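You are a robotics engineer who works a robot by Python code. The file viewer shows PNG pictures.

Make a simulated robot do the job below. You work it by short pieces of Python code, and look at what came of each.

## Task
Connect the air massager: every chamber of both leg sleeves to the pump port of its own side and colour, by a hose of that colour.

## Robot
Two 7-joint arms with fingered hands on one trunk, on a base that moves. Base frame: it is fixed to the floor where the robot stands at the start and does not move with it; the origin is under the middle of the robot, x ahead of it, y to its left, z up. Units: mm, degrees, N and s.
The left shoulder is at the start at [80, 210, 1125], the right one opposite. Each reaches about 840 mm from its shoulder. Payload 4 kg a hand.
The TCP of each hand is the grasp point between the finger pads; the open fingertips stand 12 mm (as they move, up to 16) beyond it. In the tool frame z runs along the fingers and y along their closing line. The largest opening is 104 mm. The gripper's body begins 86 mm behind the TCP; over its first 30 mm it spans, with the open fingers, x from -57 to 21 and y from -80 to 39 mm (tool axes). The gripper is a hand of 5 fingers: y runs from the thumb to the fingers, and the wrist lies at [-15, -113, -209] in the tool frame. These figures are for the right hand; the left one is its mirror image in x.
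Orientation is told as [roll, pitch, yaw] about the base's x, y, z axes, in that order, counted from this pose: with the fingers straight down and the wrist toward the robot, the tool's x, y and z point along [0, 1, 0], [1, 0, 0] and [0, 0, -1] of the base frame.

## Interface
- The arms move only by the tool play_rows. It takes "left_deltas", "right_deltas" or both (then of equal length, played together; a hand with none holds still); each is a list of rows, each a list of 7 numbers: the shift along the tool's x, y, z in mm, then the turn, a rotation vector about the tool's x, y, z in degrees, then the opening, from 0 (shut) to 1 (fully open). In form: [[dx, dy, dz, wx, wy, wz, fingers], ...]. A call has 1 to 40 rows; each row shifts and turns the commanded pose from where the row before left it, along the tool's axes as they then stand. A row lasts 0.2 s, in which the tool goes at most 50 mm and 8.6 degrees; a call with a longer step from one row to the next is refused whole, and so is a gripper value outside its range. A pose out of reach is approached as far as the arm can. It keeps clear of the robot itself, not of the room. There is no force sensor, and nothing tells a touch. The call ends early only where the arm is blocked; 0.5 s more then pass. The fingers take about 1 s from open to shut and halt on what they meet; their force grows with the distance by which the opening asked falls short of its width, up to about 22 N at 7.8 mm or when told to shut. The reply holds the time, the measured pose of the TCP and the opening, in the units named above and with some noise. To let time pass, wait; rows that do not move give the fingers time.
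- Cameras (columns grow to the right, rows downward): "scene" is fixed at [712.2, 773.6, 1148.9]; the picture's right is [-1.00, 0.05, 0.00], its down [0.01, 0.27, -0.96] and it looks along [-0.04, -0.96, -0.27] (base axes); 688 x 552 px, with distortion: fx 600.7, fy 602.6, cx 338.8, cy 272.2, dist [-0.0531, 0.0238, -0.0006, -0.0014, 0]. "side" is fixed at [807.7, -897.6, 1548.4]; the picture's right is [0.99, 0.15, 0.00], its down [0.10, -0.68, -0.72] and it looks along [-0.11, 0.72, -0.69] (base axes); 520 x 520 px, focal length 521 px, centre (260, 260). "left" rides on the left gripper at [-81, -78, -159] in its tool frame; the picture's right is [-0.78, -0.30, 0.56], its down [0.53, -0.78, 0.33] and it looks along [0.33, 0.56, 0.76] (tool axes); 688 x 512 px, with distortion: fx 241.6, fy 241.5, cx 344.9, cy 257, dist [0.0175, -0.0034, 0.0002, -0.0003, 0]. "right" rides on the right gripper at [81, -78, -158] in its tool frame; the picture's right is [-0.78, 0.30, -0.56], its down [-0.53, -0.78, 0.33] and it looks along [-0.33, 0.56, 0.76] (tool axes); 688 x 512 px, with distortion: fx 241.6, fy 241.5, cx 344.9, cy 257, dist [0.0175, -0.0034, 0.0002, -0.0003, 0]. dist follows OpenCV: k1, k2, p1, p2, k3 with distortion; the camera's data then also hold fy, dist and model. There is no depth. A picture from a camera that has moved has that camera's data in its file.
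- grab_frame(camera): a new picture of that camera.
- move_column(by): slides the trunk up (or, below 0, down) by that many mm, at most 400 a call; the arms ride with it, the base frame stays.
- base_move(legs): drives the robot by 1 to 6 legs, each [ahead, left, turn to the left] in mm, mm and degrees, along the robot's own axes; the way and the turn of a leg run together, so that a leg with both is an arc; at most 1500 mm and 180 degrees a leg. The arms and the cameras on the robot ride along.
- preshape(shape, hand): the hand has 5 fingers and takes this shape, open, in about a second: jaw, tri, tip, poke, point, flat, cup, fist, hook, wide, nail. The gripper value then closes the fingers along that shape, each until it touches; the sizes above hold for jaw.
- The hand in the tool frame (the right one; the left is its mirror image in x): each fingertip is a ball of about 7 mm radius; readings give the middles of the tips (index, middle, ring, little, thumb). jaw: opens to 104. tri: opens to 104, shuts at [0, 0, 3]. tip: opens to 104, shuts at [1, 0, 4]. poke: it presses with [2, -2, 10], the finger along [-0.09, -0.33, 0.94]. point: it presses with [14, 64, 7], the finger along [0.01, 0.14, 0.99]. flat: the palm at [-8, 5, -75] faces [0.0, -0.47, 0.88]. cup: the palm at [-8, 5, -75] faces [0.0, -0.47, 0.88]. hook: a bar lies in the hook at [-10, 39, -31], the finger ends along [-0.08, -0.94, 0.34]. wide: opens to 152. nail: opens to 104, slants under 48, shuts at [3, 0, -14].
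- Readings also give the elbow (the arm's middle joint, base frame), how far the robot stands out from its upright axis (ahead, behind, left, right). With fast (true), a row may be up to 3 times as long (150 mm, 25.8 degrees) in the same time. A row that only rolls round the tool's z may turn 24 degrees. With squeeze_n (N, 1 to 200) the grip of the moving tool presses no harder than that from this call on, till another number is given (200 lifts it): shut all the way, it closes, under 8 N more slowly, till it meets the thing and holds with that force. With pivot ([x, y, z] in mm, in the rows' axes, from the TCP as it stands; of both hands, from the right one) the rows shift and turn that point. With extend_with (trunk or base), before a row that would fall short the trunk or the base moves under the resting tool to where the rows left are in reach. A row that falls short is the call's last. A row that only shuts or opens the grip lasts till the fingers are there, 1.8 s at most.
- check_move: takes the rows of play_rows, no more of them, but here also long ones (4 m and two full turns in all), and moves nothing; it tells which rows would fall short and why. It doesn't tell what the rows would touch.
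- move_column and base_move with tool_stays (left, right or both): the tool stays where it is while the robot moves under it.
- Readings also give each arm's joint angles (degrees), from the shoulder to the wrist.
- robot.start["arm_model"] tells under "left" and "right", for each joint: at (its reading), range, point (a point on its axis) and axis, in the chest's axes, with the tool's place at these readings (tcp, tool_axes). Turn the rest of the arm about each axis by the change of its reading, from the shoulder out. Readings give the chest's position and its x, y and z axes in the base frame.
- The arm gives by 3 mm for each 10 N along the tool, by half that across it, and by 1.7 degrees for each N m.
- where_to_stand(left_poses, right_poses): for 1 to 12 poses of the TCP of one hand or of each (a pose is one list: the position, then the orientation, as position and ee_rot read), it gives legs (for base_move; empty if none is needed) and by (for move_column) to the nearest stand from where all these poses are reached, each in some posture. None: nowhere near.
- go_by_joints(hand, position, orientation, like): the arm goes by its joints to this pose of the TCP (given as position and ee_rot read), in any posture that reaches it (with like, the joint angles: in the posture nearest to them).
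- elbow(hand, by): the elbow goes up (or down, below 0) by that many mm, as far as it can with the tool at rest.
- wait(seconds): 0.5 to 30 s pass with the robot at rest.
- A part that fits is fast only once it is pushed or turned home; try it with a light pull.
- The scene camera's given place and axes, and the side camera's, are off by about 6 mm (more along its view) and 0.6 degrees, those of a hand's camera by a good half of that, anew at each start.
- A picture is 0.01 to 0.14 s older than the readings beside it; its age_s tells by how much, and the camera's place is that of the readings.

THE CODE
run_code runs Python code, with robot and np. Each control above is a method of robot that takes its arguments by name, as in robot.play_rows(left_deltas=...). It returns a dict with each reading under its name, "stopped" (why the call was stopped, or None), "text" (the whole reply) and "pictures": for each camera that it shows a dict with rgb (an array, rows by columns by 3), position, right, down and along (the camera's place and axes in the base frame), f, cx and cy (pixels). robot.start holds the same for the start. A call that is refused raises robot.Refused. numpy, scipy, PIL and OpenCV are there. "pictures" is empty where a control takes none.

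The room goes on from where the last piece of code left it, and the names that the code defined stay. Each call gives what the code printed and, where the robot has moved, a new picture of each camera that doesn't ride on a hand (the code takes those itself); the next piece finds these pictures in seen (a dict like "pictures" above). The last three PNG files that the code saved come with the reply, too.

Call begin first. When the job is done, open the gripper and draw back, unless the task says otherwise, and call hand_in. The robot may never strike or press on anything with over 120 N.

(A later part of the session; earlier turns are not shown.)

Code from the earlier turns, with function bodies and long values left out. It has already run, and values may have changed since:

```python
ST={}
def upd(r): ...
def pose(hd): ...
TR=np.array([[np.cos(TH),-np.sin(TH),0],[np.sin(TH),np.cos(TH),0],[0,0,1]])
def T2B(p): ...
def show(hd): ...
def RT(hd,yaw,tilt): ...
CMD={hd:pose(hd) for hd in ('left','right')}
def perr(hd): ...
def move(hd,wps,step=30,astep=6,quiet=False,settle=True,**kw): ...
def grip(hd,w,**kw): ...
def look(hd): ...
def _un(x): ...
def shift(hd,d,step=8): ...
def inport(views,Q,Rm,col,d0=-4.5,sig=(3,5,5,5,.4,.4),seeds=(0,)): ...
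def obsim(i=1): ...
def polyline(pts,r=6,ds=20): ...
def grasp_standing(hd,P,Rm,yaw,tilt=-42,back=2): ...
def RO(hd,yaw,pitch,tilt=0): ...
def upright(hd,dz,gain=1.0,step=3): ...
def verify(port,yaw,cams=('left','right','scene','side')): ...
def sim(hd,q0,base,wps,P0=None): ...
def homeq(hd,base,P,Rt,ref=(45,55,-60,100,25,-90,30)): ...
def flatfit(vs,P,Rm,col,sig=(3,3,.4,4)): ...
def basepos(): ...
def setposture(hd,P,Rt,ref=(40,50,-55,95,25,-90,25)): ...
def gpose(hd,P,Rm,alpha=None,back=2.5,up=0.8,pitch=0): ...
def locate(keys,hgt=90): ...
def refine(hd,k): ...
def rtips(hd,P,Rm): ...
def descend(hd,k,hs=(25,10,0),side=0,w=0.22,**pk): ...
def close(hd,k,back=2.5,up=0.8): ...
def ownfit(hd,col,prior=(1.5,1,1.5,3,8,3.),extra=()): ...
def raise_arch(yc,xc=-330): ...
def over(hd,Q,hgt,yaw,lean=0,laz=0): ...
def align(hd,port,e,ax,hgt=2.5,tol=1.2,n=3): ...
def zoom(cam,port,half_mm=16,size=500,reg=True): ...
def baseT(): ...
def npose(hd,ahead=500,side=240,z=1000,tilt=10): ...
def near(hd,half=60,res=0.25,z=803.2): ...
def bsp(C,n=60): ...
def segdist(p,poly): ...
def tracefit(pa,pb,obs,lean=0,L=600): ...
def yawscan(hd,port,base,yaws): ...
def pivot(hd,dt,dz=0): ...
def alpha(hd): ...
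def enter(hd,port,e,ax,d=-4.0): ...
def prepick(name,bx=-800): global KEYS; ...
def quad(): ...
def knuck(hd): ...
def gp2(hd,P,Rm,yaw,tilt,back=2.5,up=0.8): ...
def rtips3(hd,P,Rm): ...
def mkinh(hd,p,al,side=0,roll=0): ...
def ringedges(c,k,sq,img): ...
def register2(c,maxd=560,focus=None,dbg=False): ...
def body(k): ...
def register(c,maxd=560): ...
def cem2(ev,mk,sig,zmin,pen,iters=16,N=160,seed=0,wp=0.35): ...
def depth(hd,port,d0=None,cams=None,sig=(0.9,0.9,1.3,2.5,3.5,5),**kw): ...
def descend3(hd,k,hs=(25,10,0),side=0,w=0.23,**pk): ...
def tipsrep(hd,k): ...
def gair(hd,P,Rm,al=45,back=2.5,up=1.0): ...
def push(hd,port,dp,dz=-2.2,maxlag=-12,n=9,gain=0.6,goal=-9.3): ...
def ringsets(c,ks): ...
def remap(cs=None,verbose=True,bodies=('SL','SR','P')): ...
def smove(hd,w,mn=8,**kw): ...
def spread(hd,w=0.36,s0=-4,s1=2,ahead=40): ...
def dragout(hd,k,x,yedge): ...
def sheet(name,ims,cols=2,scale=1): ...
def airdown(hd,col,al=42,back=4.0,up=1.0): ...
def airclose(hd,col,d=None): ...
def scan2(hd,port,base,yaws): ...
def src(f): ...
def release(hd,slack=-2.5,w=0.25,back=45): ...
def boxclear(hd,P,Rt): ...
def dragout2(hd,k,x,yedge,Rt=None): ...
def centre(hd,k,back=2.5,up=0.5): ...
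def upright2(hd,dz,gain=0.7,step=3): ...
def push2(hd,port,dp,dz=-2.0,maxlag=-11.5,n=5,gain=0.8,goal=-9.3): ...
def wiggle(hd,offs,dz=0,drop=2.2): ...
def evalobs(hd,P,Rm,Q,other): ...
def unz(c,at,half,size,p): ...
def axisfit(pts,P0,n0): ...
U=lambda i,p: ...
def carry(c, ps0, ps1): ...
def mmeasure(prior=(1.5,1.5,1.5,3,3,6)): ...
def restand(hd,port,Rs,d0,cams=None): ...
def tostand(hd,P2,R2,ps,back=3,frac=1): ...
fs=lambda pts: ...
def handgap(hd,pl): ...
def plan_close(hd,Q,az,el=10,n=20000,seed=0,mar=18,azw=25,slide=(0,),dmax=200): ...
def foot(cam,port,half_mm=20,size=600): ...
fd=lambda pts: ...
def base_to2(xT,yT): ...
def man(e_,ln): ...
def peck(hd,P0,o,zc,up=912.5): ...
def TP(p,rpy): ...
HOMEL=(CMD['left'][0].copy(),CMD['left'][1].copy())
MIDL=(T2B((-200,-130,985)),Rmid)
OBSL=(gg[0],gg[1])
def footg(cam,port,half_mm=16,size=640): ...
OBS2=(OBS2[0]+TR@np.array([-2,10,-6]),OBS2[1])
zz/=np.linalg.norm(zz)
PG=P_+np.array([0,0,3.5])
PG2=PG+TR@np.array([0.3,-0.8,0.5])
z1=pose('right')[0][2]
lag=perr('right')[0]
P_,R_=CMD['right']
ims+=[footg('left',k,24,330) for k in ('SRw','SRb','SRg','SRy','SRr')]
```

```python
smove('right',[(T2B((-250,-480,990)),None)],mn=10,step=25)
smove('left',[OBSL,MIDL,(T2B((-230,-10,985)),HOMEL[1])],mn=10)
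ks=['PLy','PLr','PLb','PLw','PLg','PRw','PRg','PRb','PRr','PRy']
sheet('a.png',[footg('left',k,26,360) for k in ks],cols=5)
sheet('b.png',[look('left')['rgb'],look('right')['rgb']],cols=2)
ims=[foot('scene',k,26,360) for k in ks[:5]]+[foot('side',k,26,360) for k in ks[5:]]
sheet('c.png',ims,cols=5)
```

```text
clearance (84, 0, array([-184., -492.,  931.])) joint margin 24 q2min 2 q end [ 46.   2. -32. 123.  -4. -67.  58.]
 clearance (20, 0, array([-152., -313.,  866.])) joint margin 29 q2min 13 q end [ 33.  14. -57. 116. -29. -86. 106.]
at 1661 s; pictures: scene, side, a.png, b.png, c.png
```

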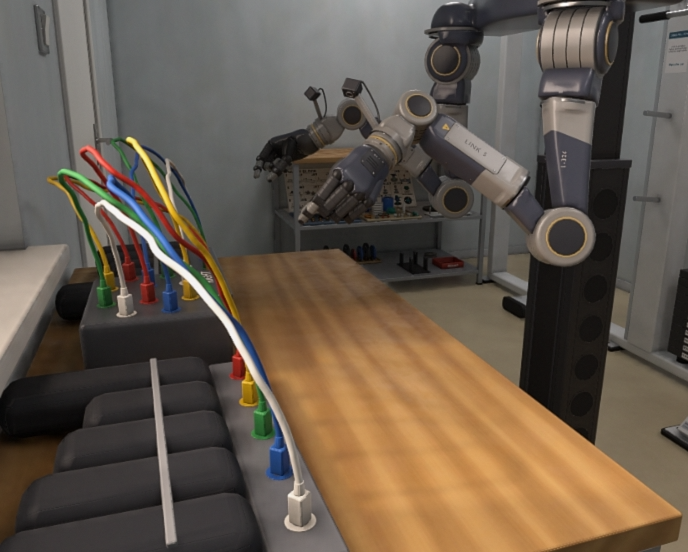

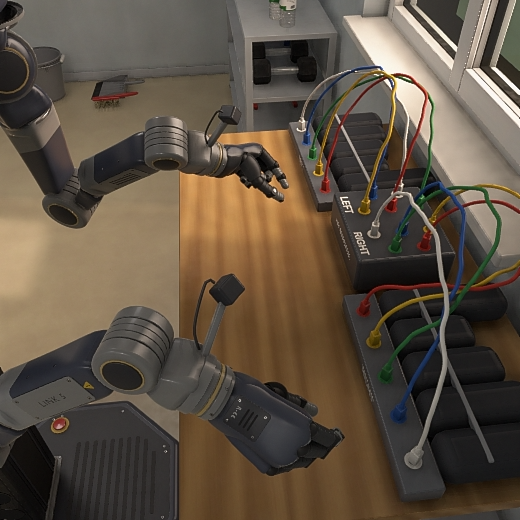

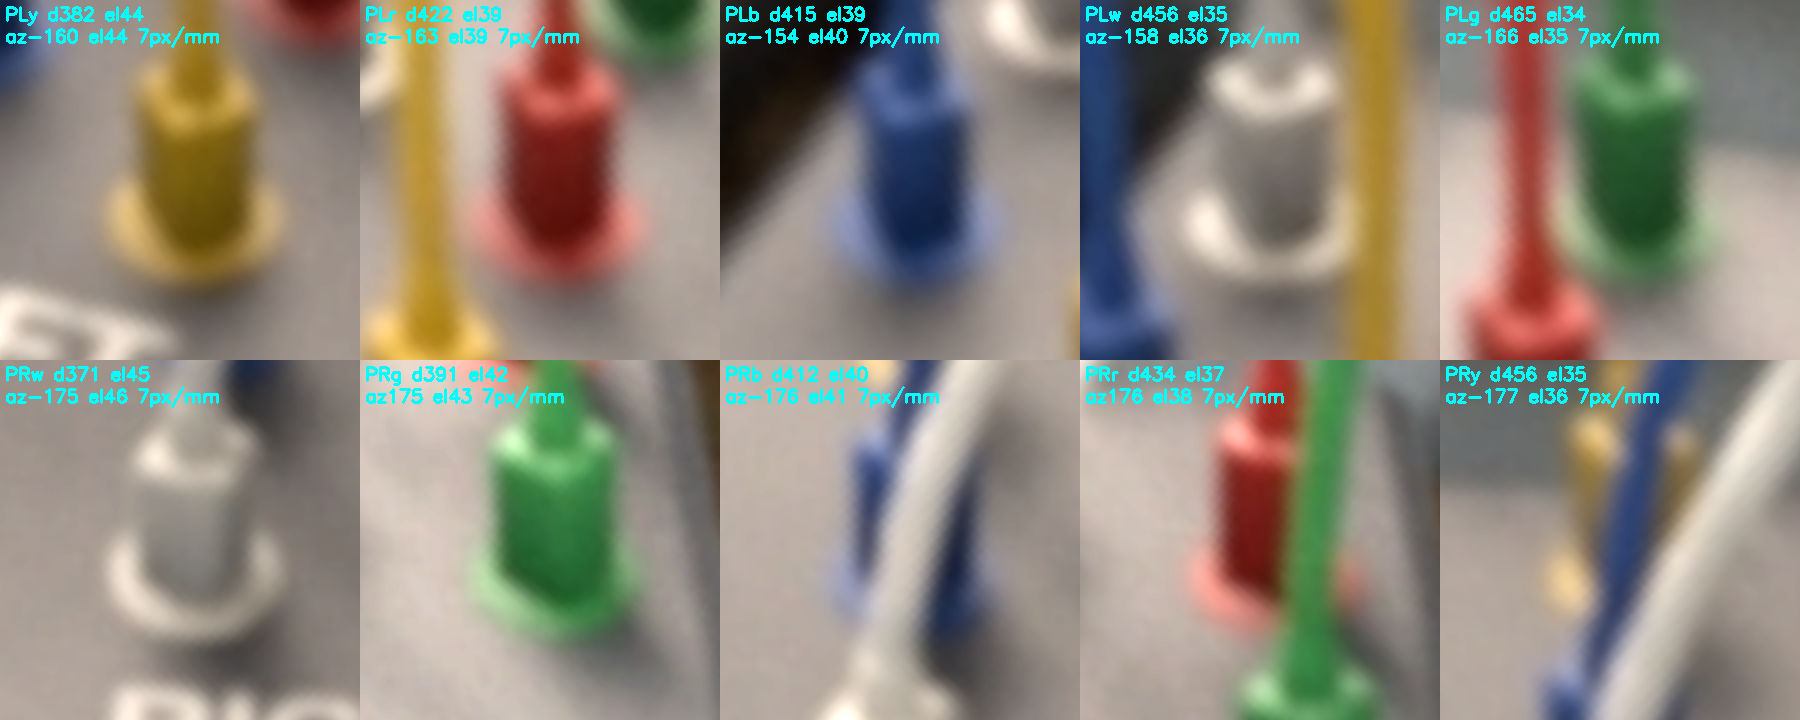

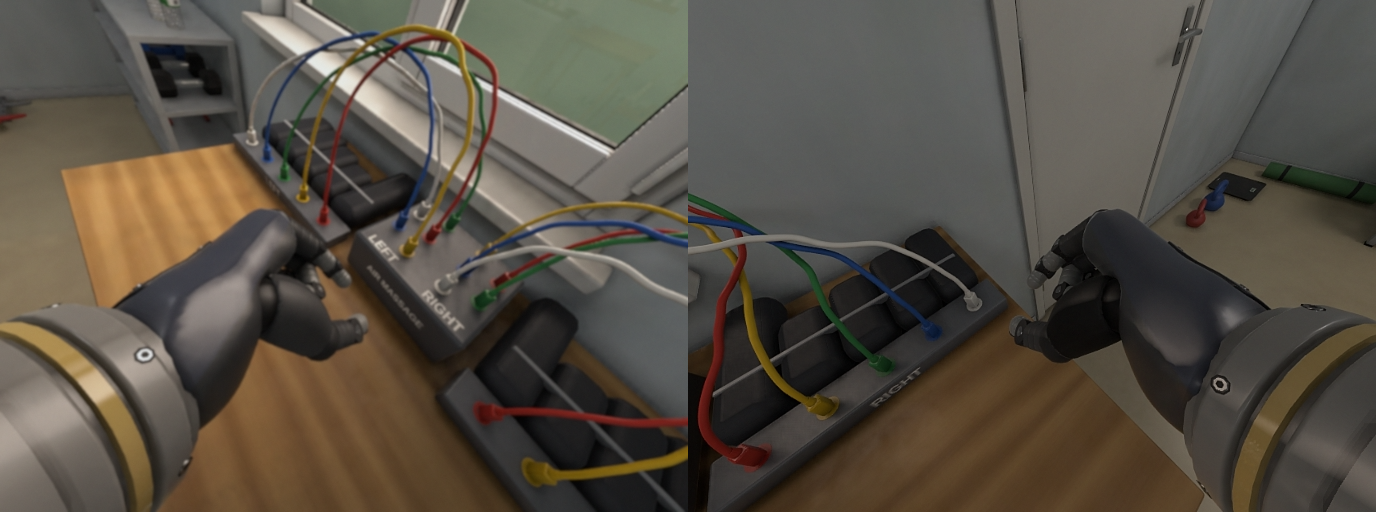

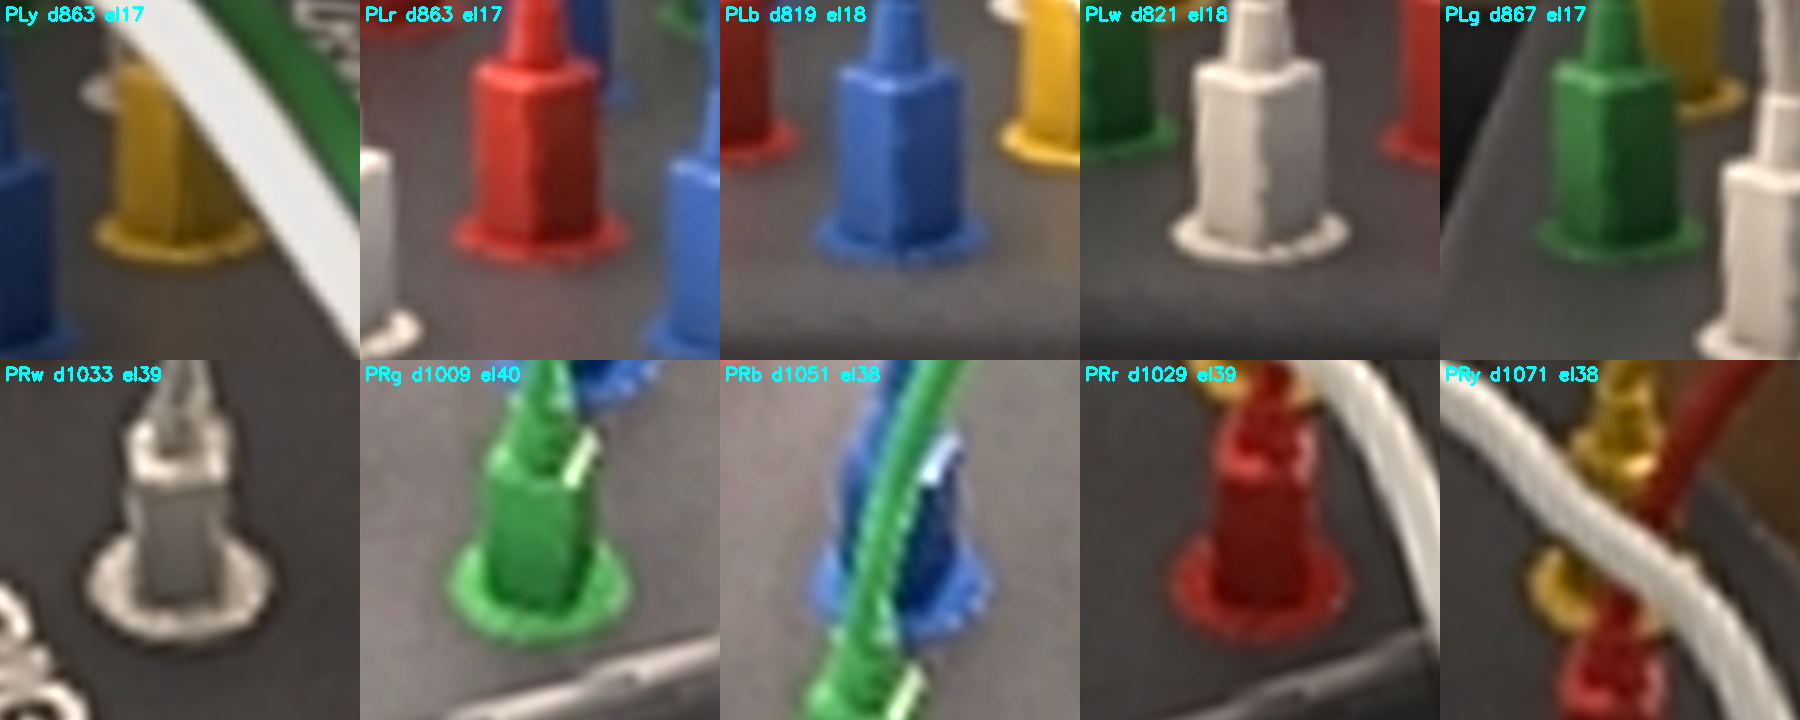

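```python
smove('left',[(T2B((-270,90,1000)),RT('left',45,-42))],mn=10)
smove('right',[(T2B((-240,-380,930)),RT('right',-25,-40)),(T2B((-200,-290,865)),RT('right',-10,-37))],mn=10)
ims=[footg('right',k,26,360) for k in ['PRw','PRg','PRb','PRr','PRy']]+[foot('scene',k,26,360) for k in ['SLr','SLy','SLg','SLb','SLw']]
sheet('a.png',ims,cols=5)
sheet('b.png',[look('left')['rgb'],look('right')['rgb']],cols=2)
```

```text
clearance (164, 0, array([-238.,   10.,  988.])) joint margin 22 q2min 5 q end [ 67.   9. -46. 124.  19. -78.  46.]
 clearance (46, 0, array([-200., -290.,  865.])) joint margin 26 q2min 2 q end [ 35.  14. -39.  91.  30. -56.  24.]
at 1666 s; pictures: scene, side, a.png, b.png
```

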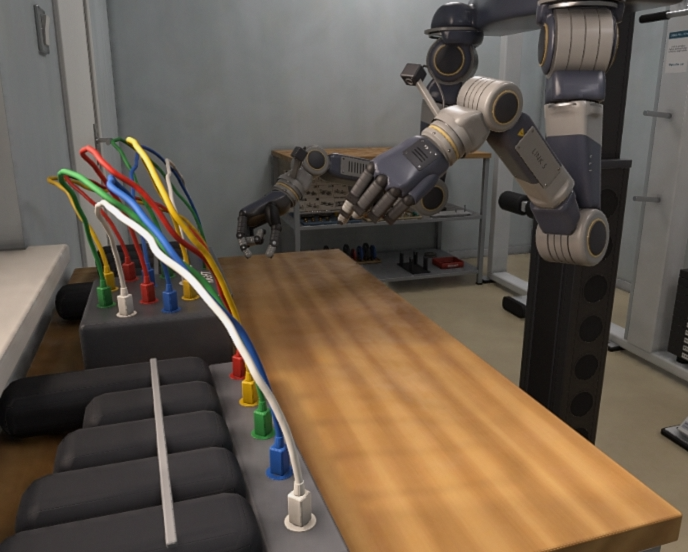

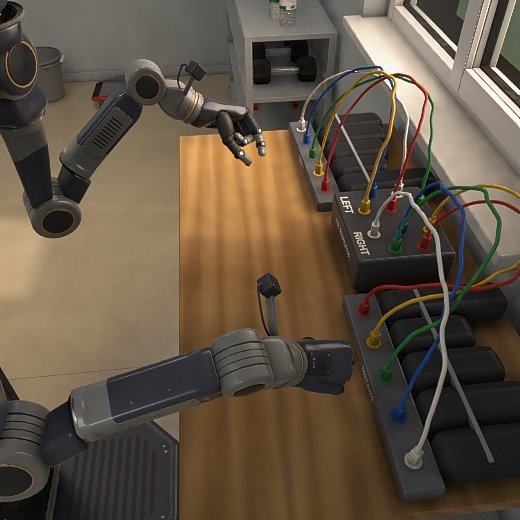

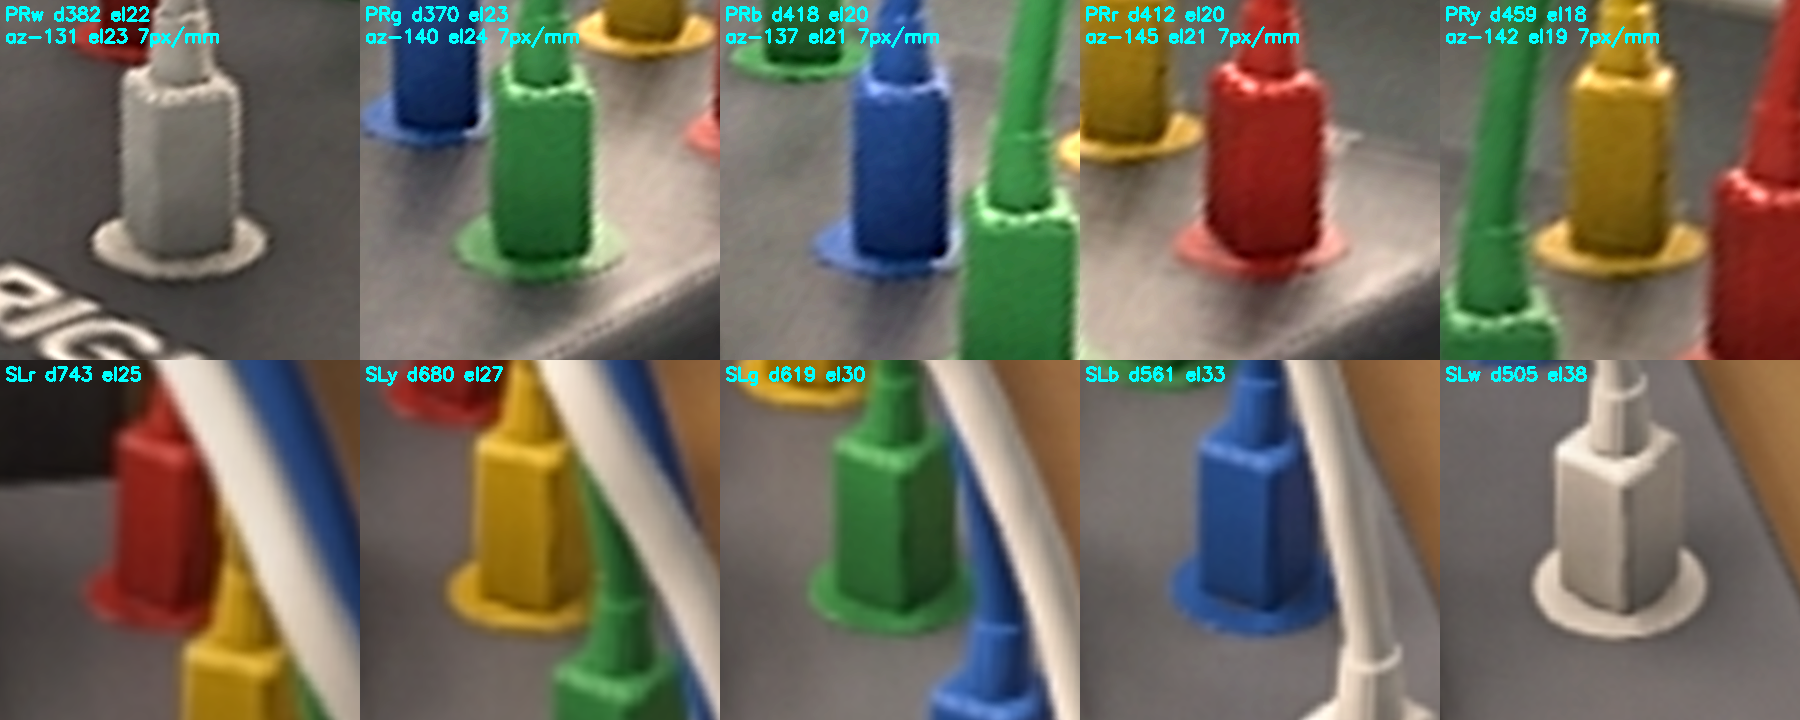

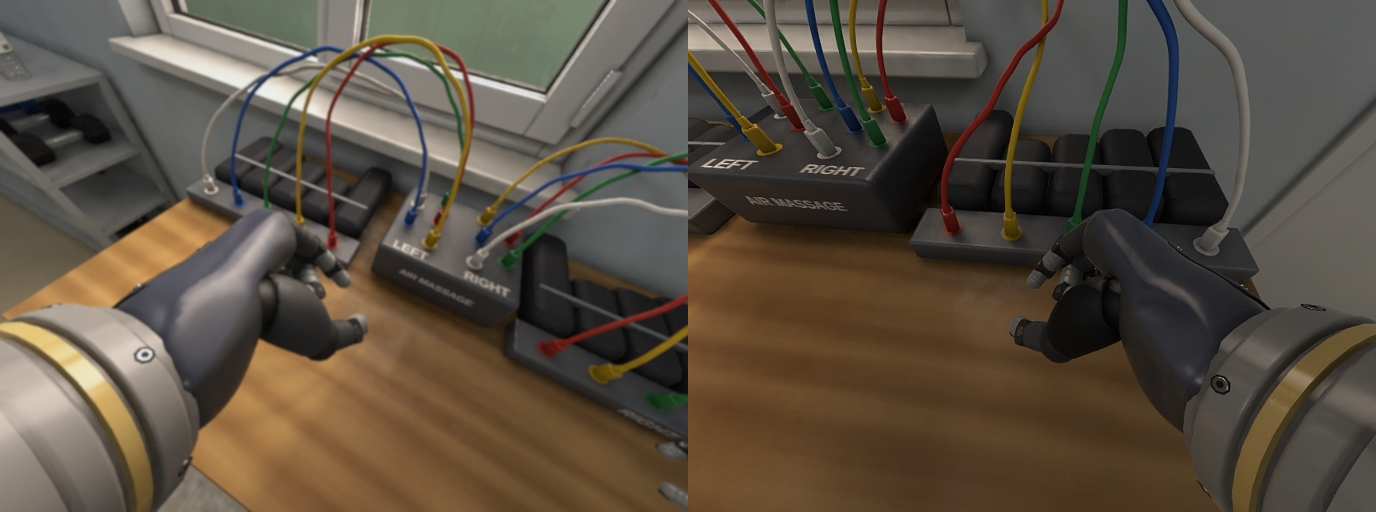

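```python
smove('right',[(T2B((-270,-400,1000)),RT('right',-25,-40))],mn=10)
before=[look('scene')['rgb'],look('side')['rgb']]
base_to2(-880,-190)
grip('left',1.0); grip('right',1.0)
upd(robot.wait(seconds=10))
show('left'); show('right'); remap()
ims=[foot('scene',k,26,300) for k in ['PLy','PLr','PLb','PLw','PLg','SLr','SLy','SLg','SLb','SLw']]+[foot('side',k,26,300) for k in ['PRw','PRg','PRb','PRr','PRy','SRr','SRy','SRg','SRb','SRw']]
sheet('a.png',ims,cols=5)
sheet('b.png',[look('left')['rgb'],look('right')['rgb']],cols=2)
```

```text
clearance (61, 3, array([-209., -304.,  882.])) joint margin 26 q2min 10 q end [ 50.  12. -31. 121.  31. -83.  33.]
[-880.25 -188.91    0.  ] [147.5, -459.1, 14.4]
left T [-407.02   86.31  998.5 ] rpy [-42.    0.2  59.1] w 98.4 q [ 65.   8. -43. 124.  19. -78.  45.] elb [-801.   53.  936.]
right T [-407.62 -405.43  998.3 ] rpy [ 39.9  -0.3 -10.4] w 101.3 q [ 48.  12. -30. 121.  31. -83.  32.] elb [-780. -437.  939.]
SL 8 shift [-0. -0.] turn 0.00 rad 0.02; SR 5 shift [ 0.1 -0.1] turn -0.17 rad 0.09; P 14 shift [-0.1  0.1] turn 0.05 rad -0.05;
at 1687 s; pictures: scene, side, a.png, b.png
```

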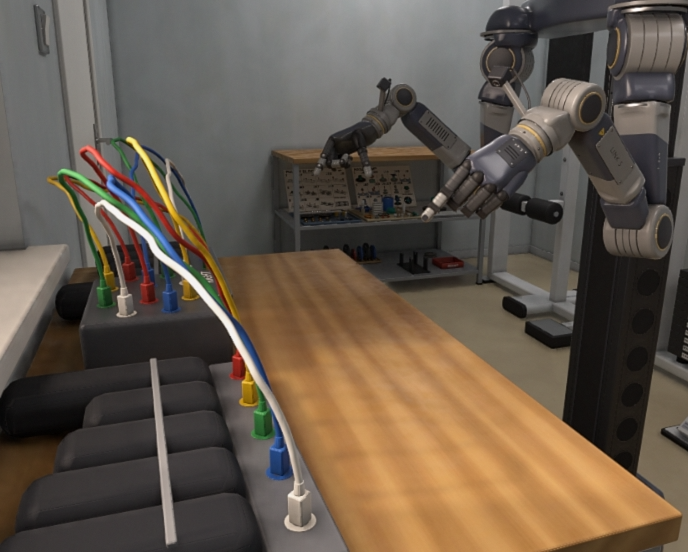

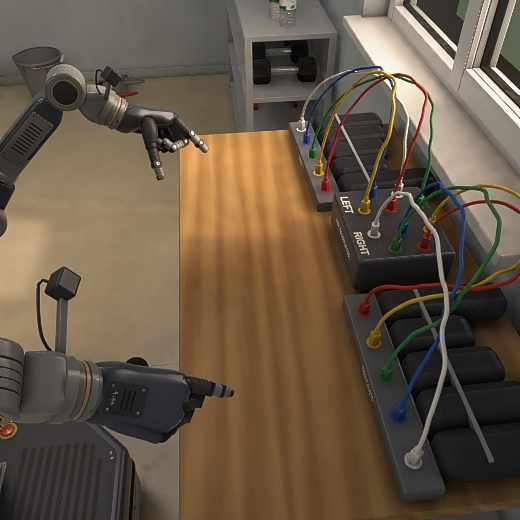

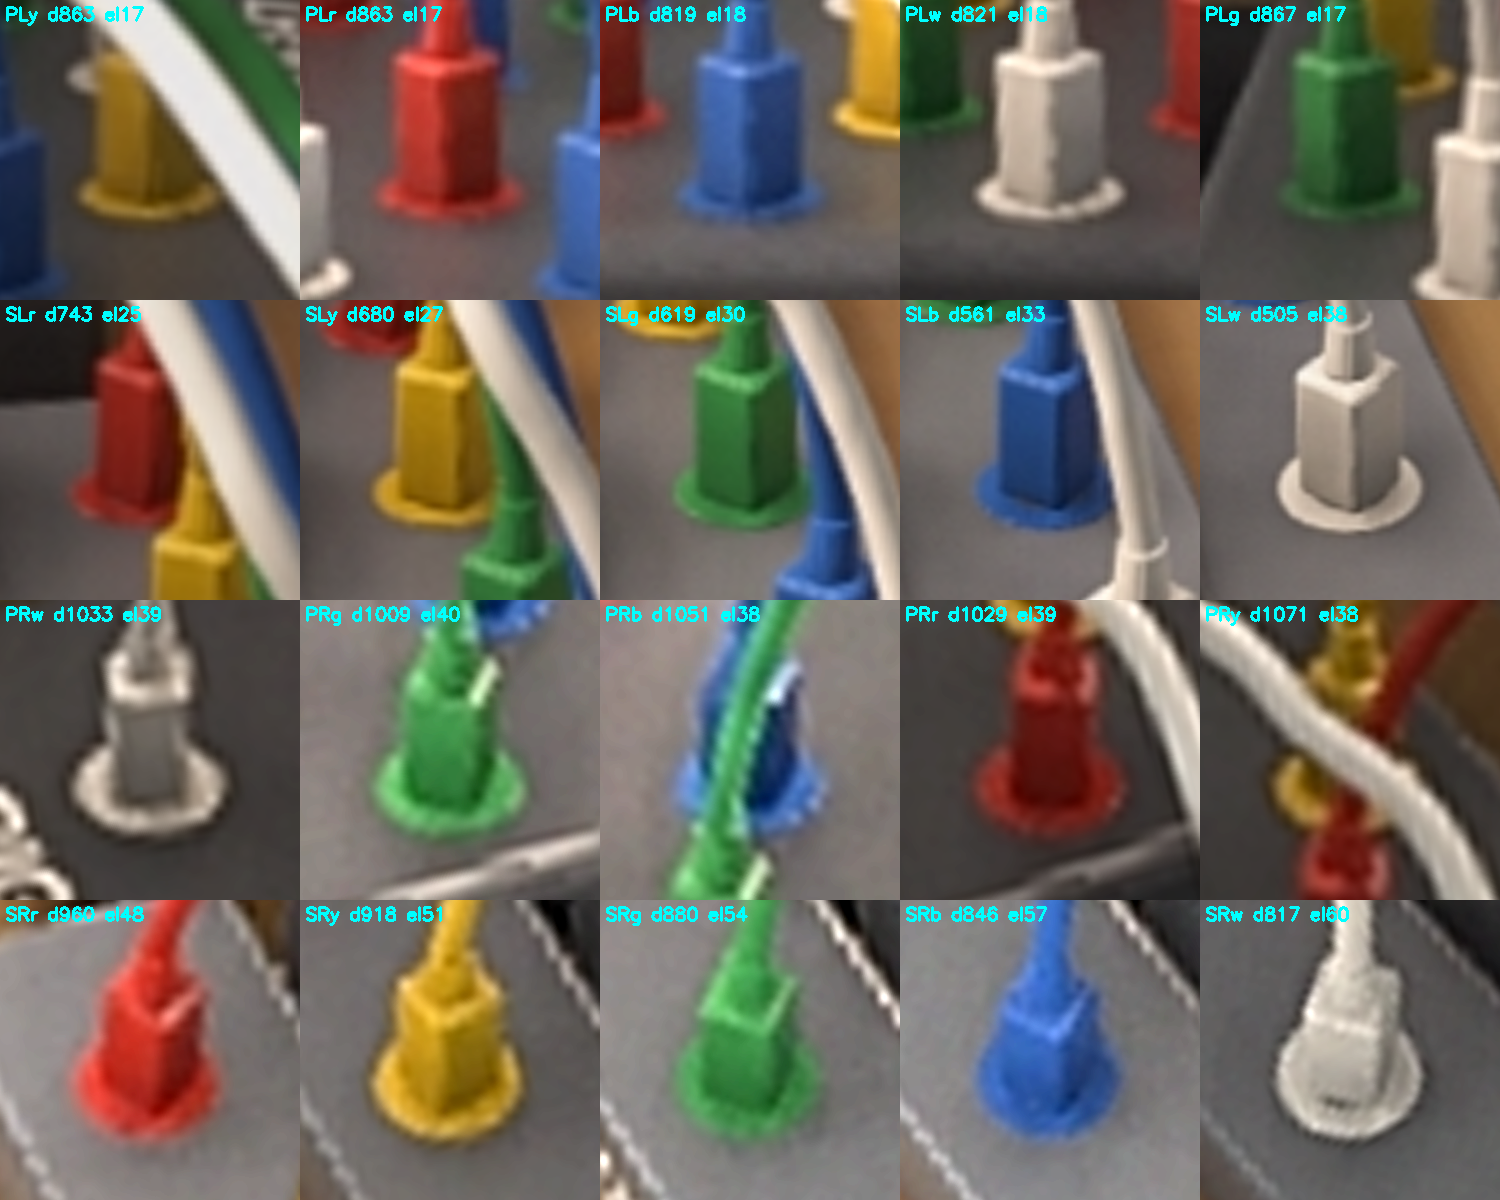

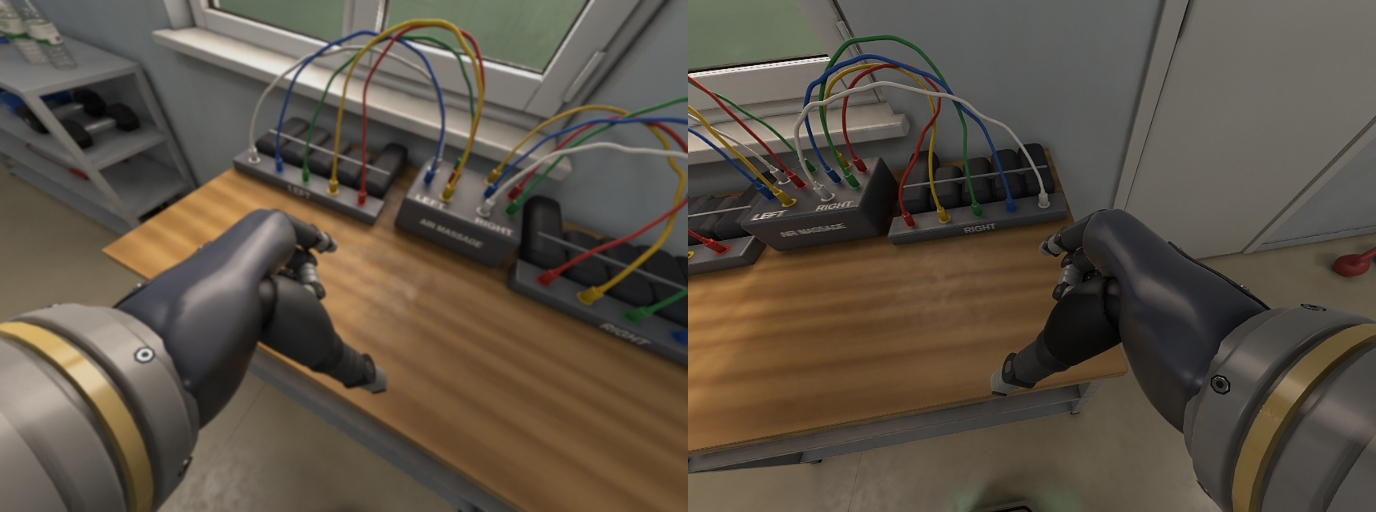

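Request:
hand_in()

```text
Handed in.
```

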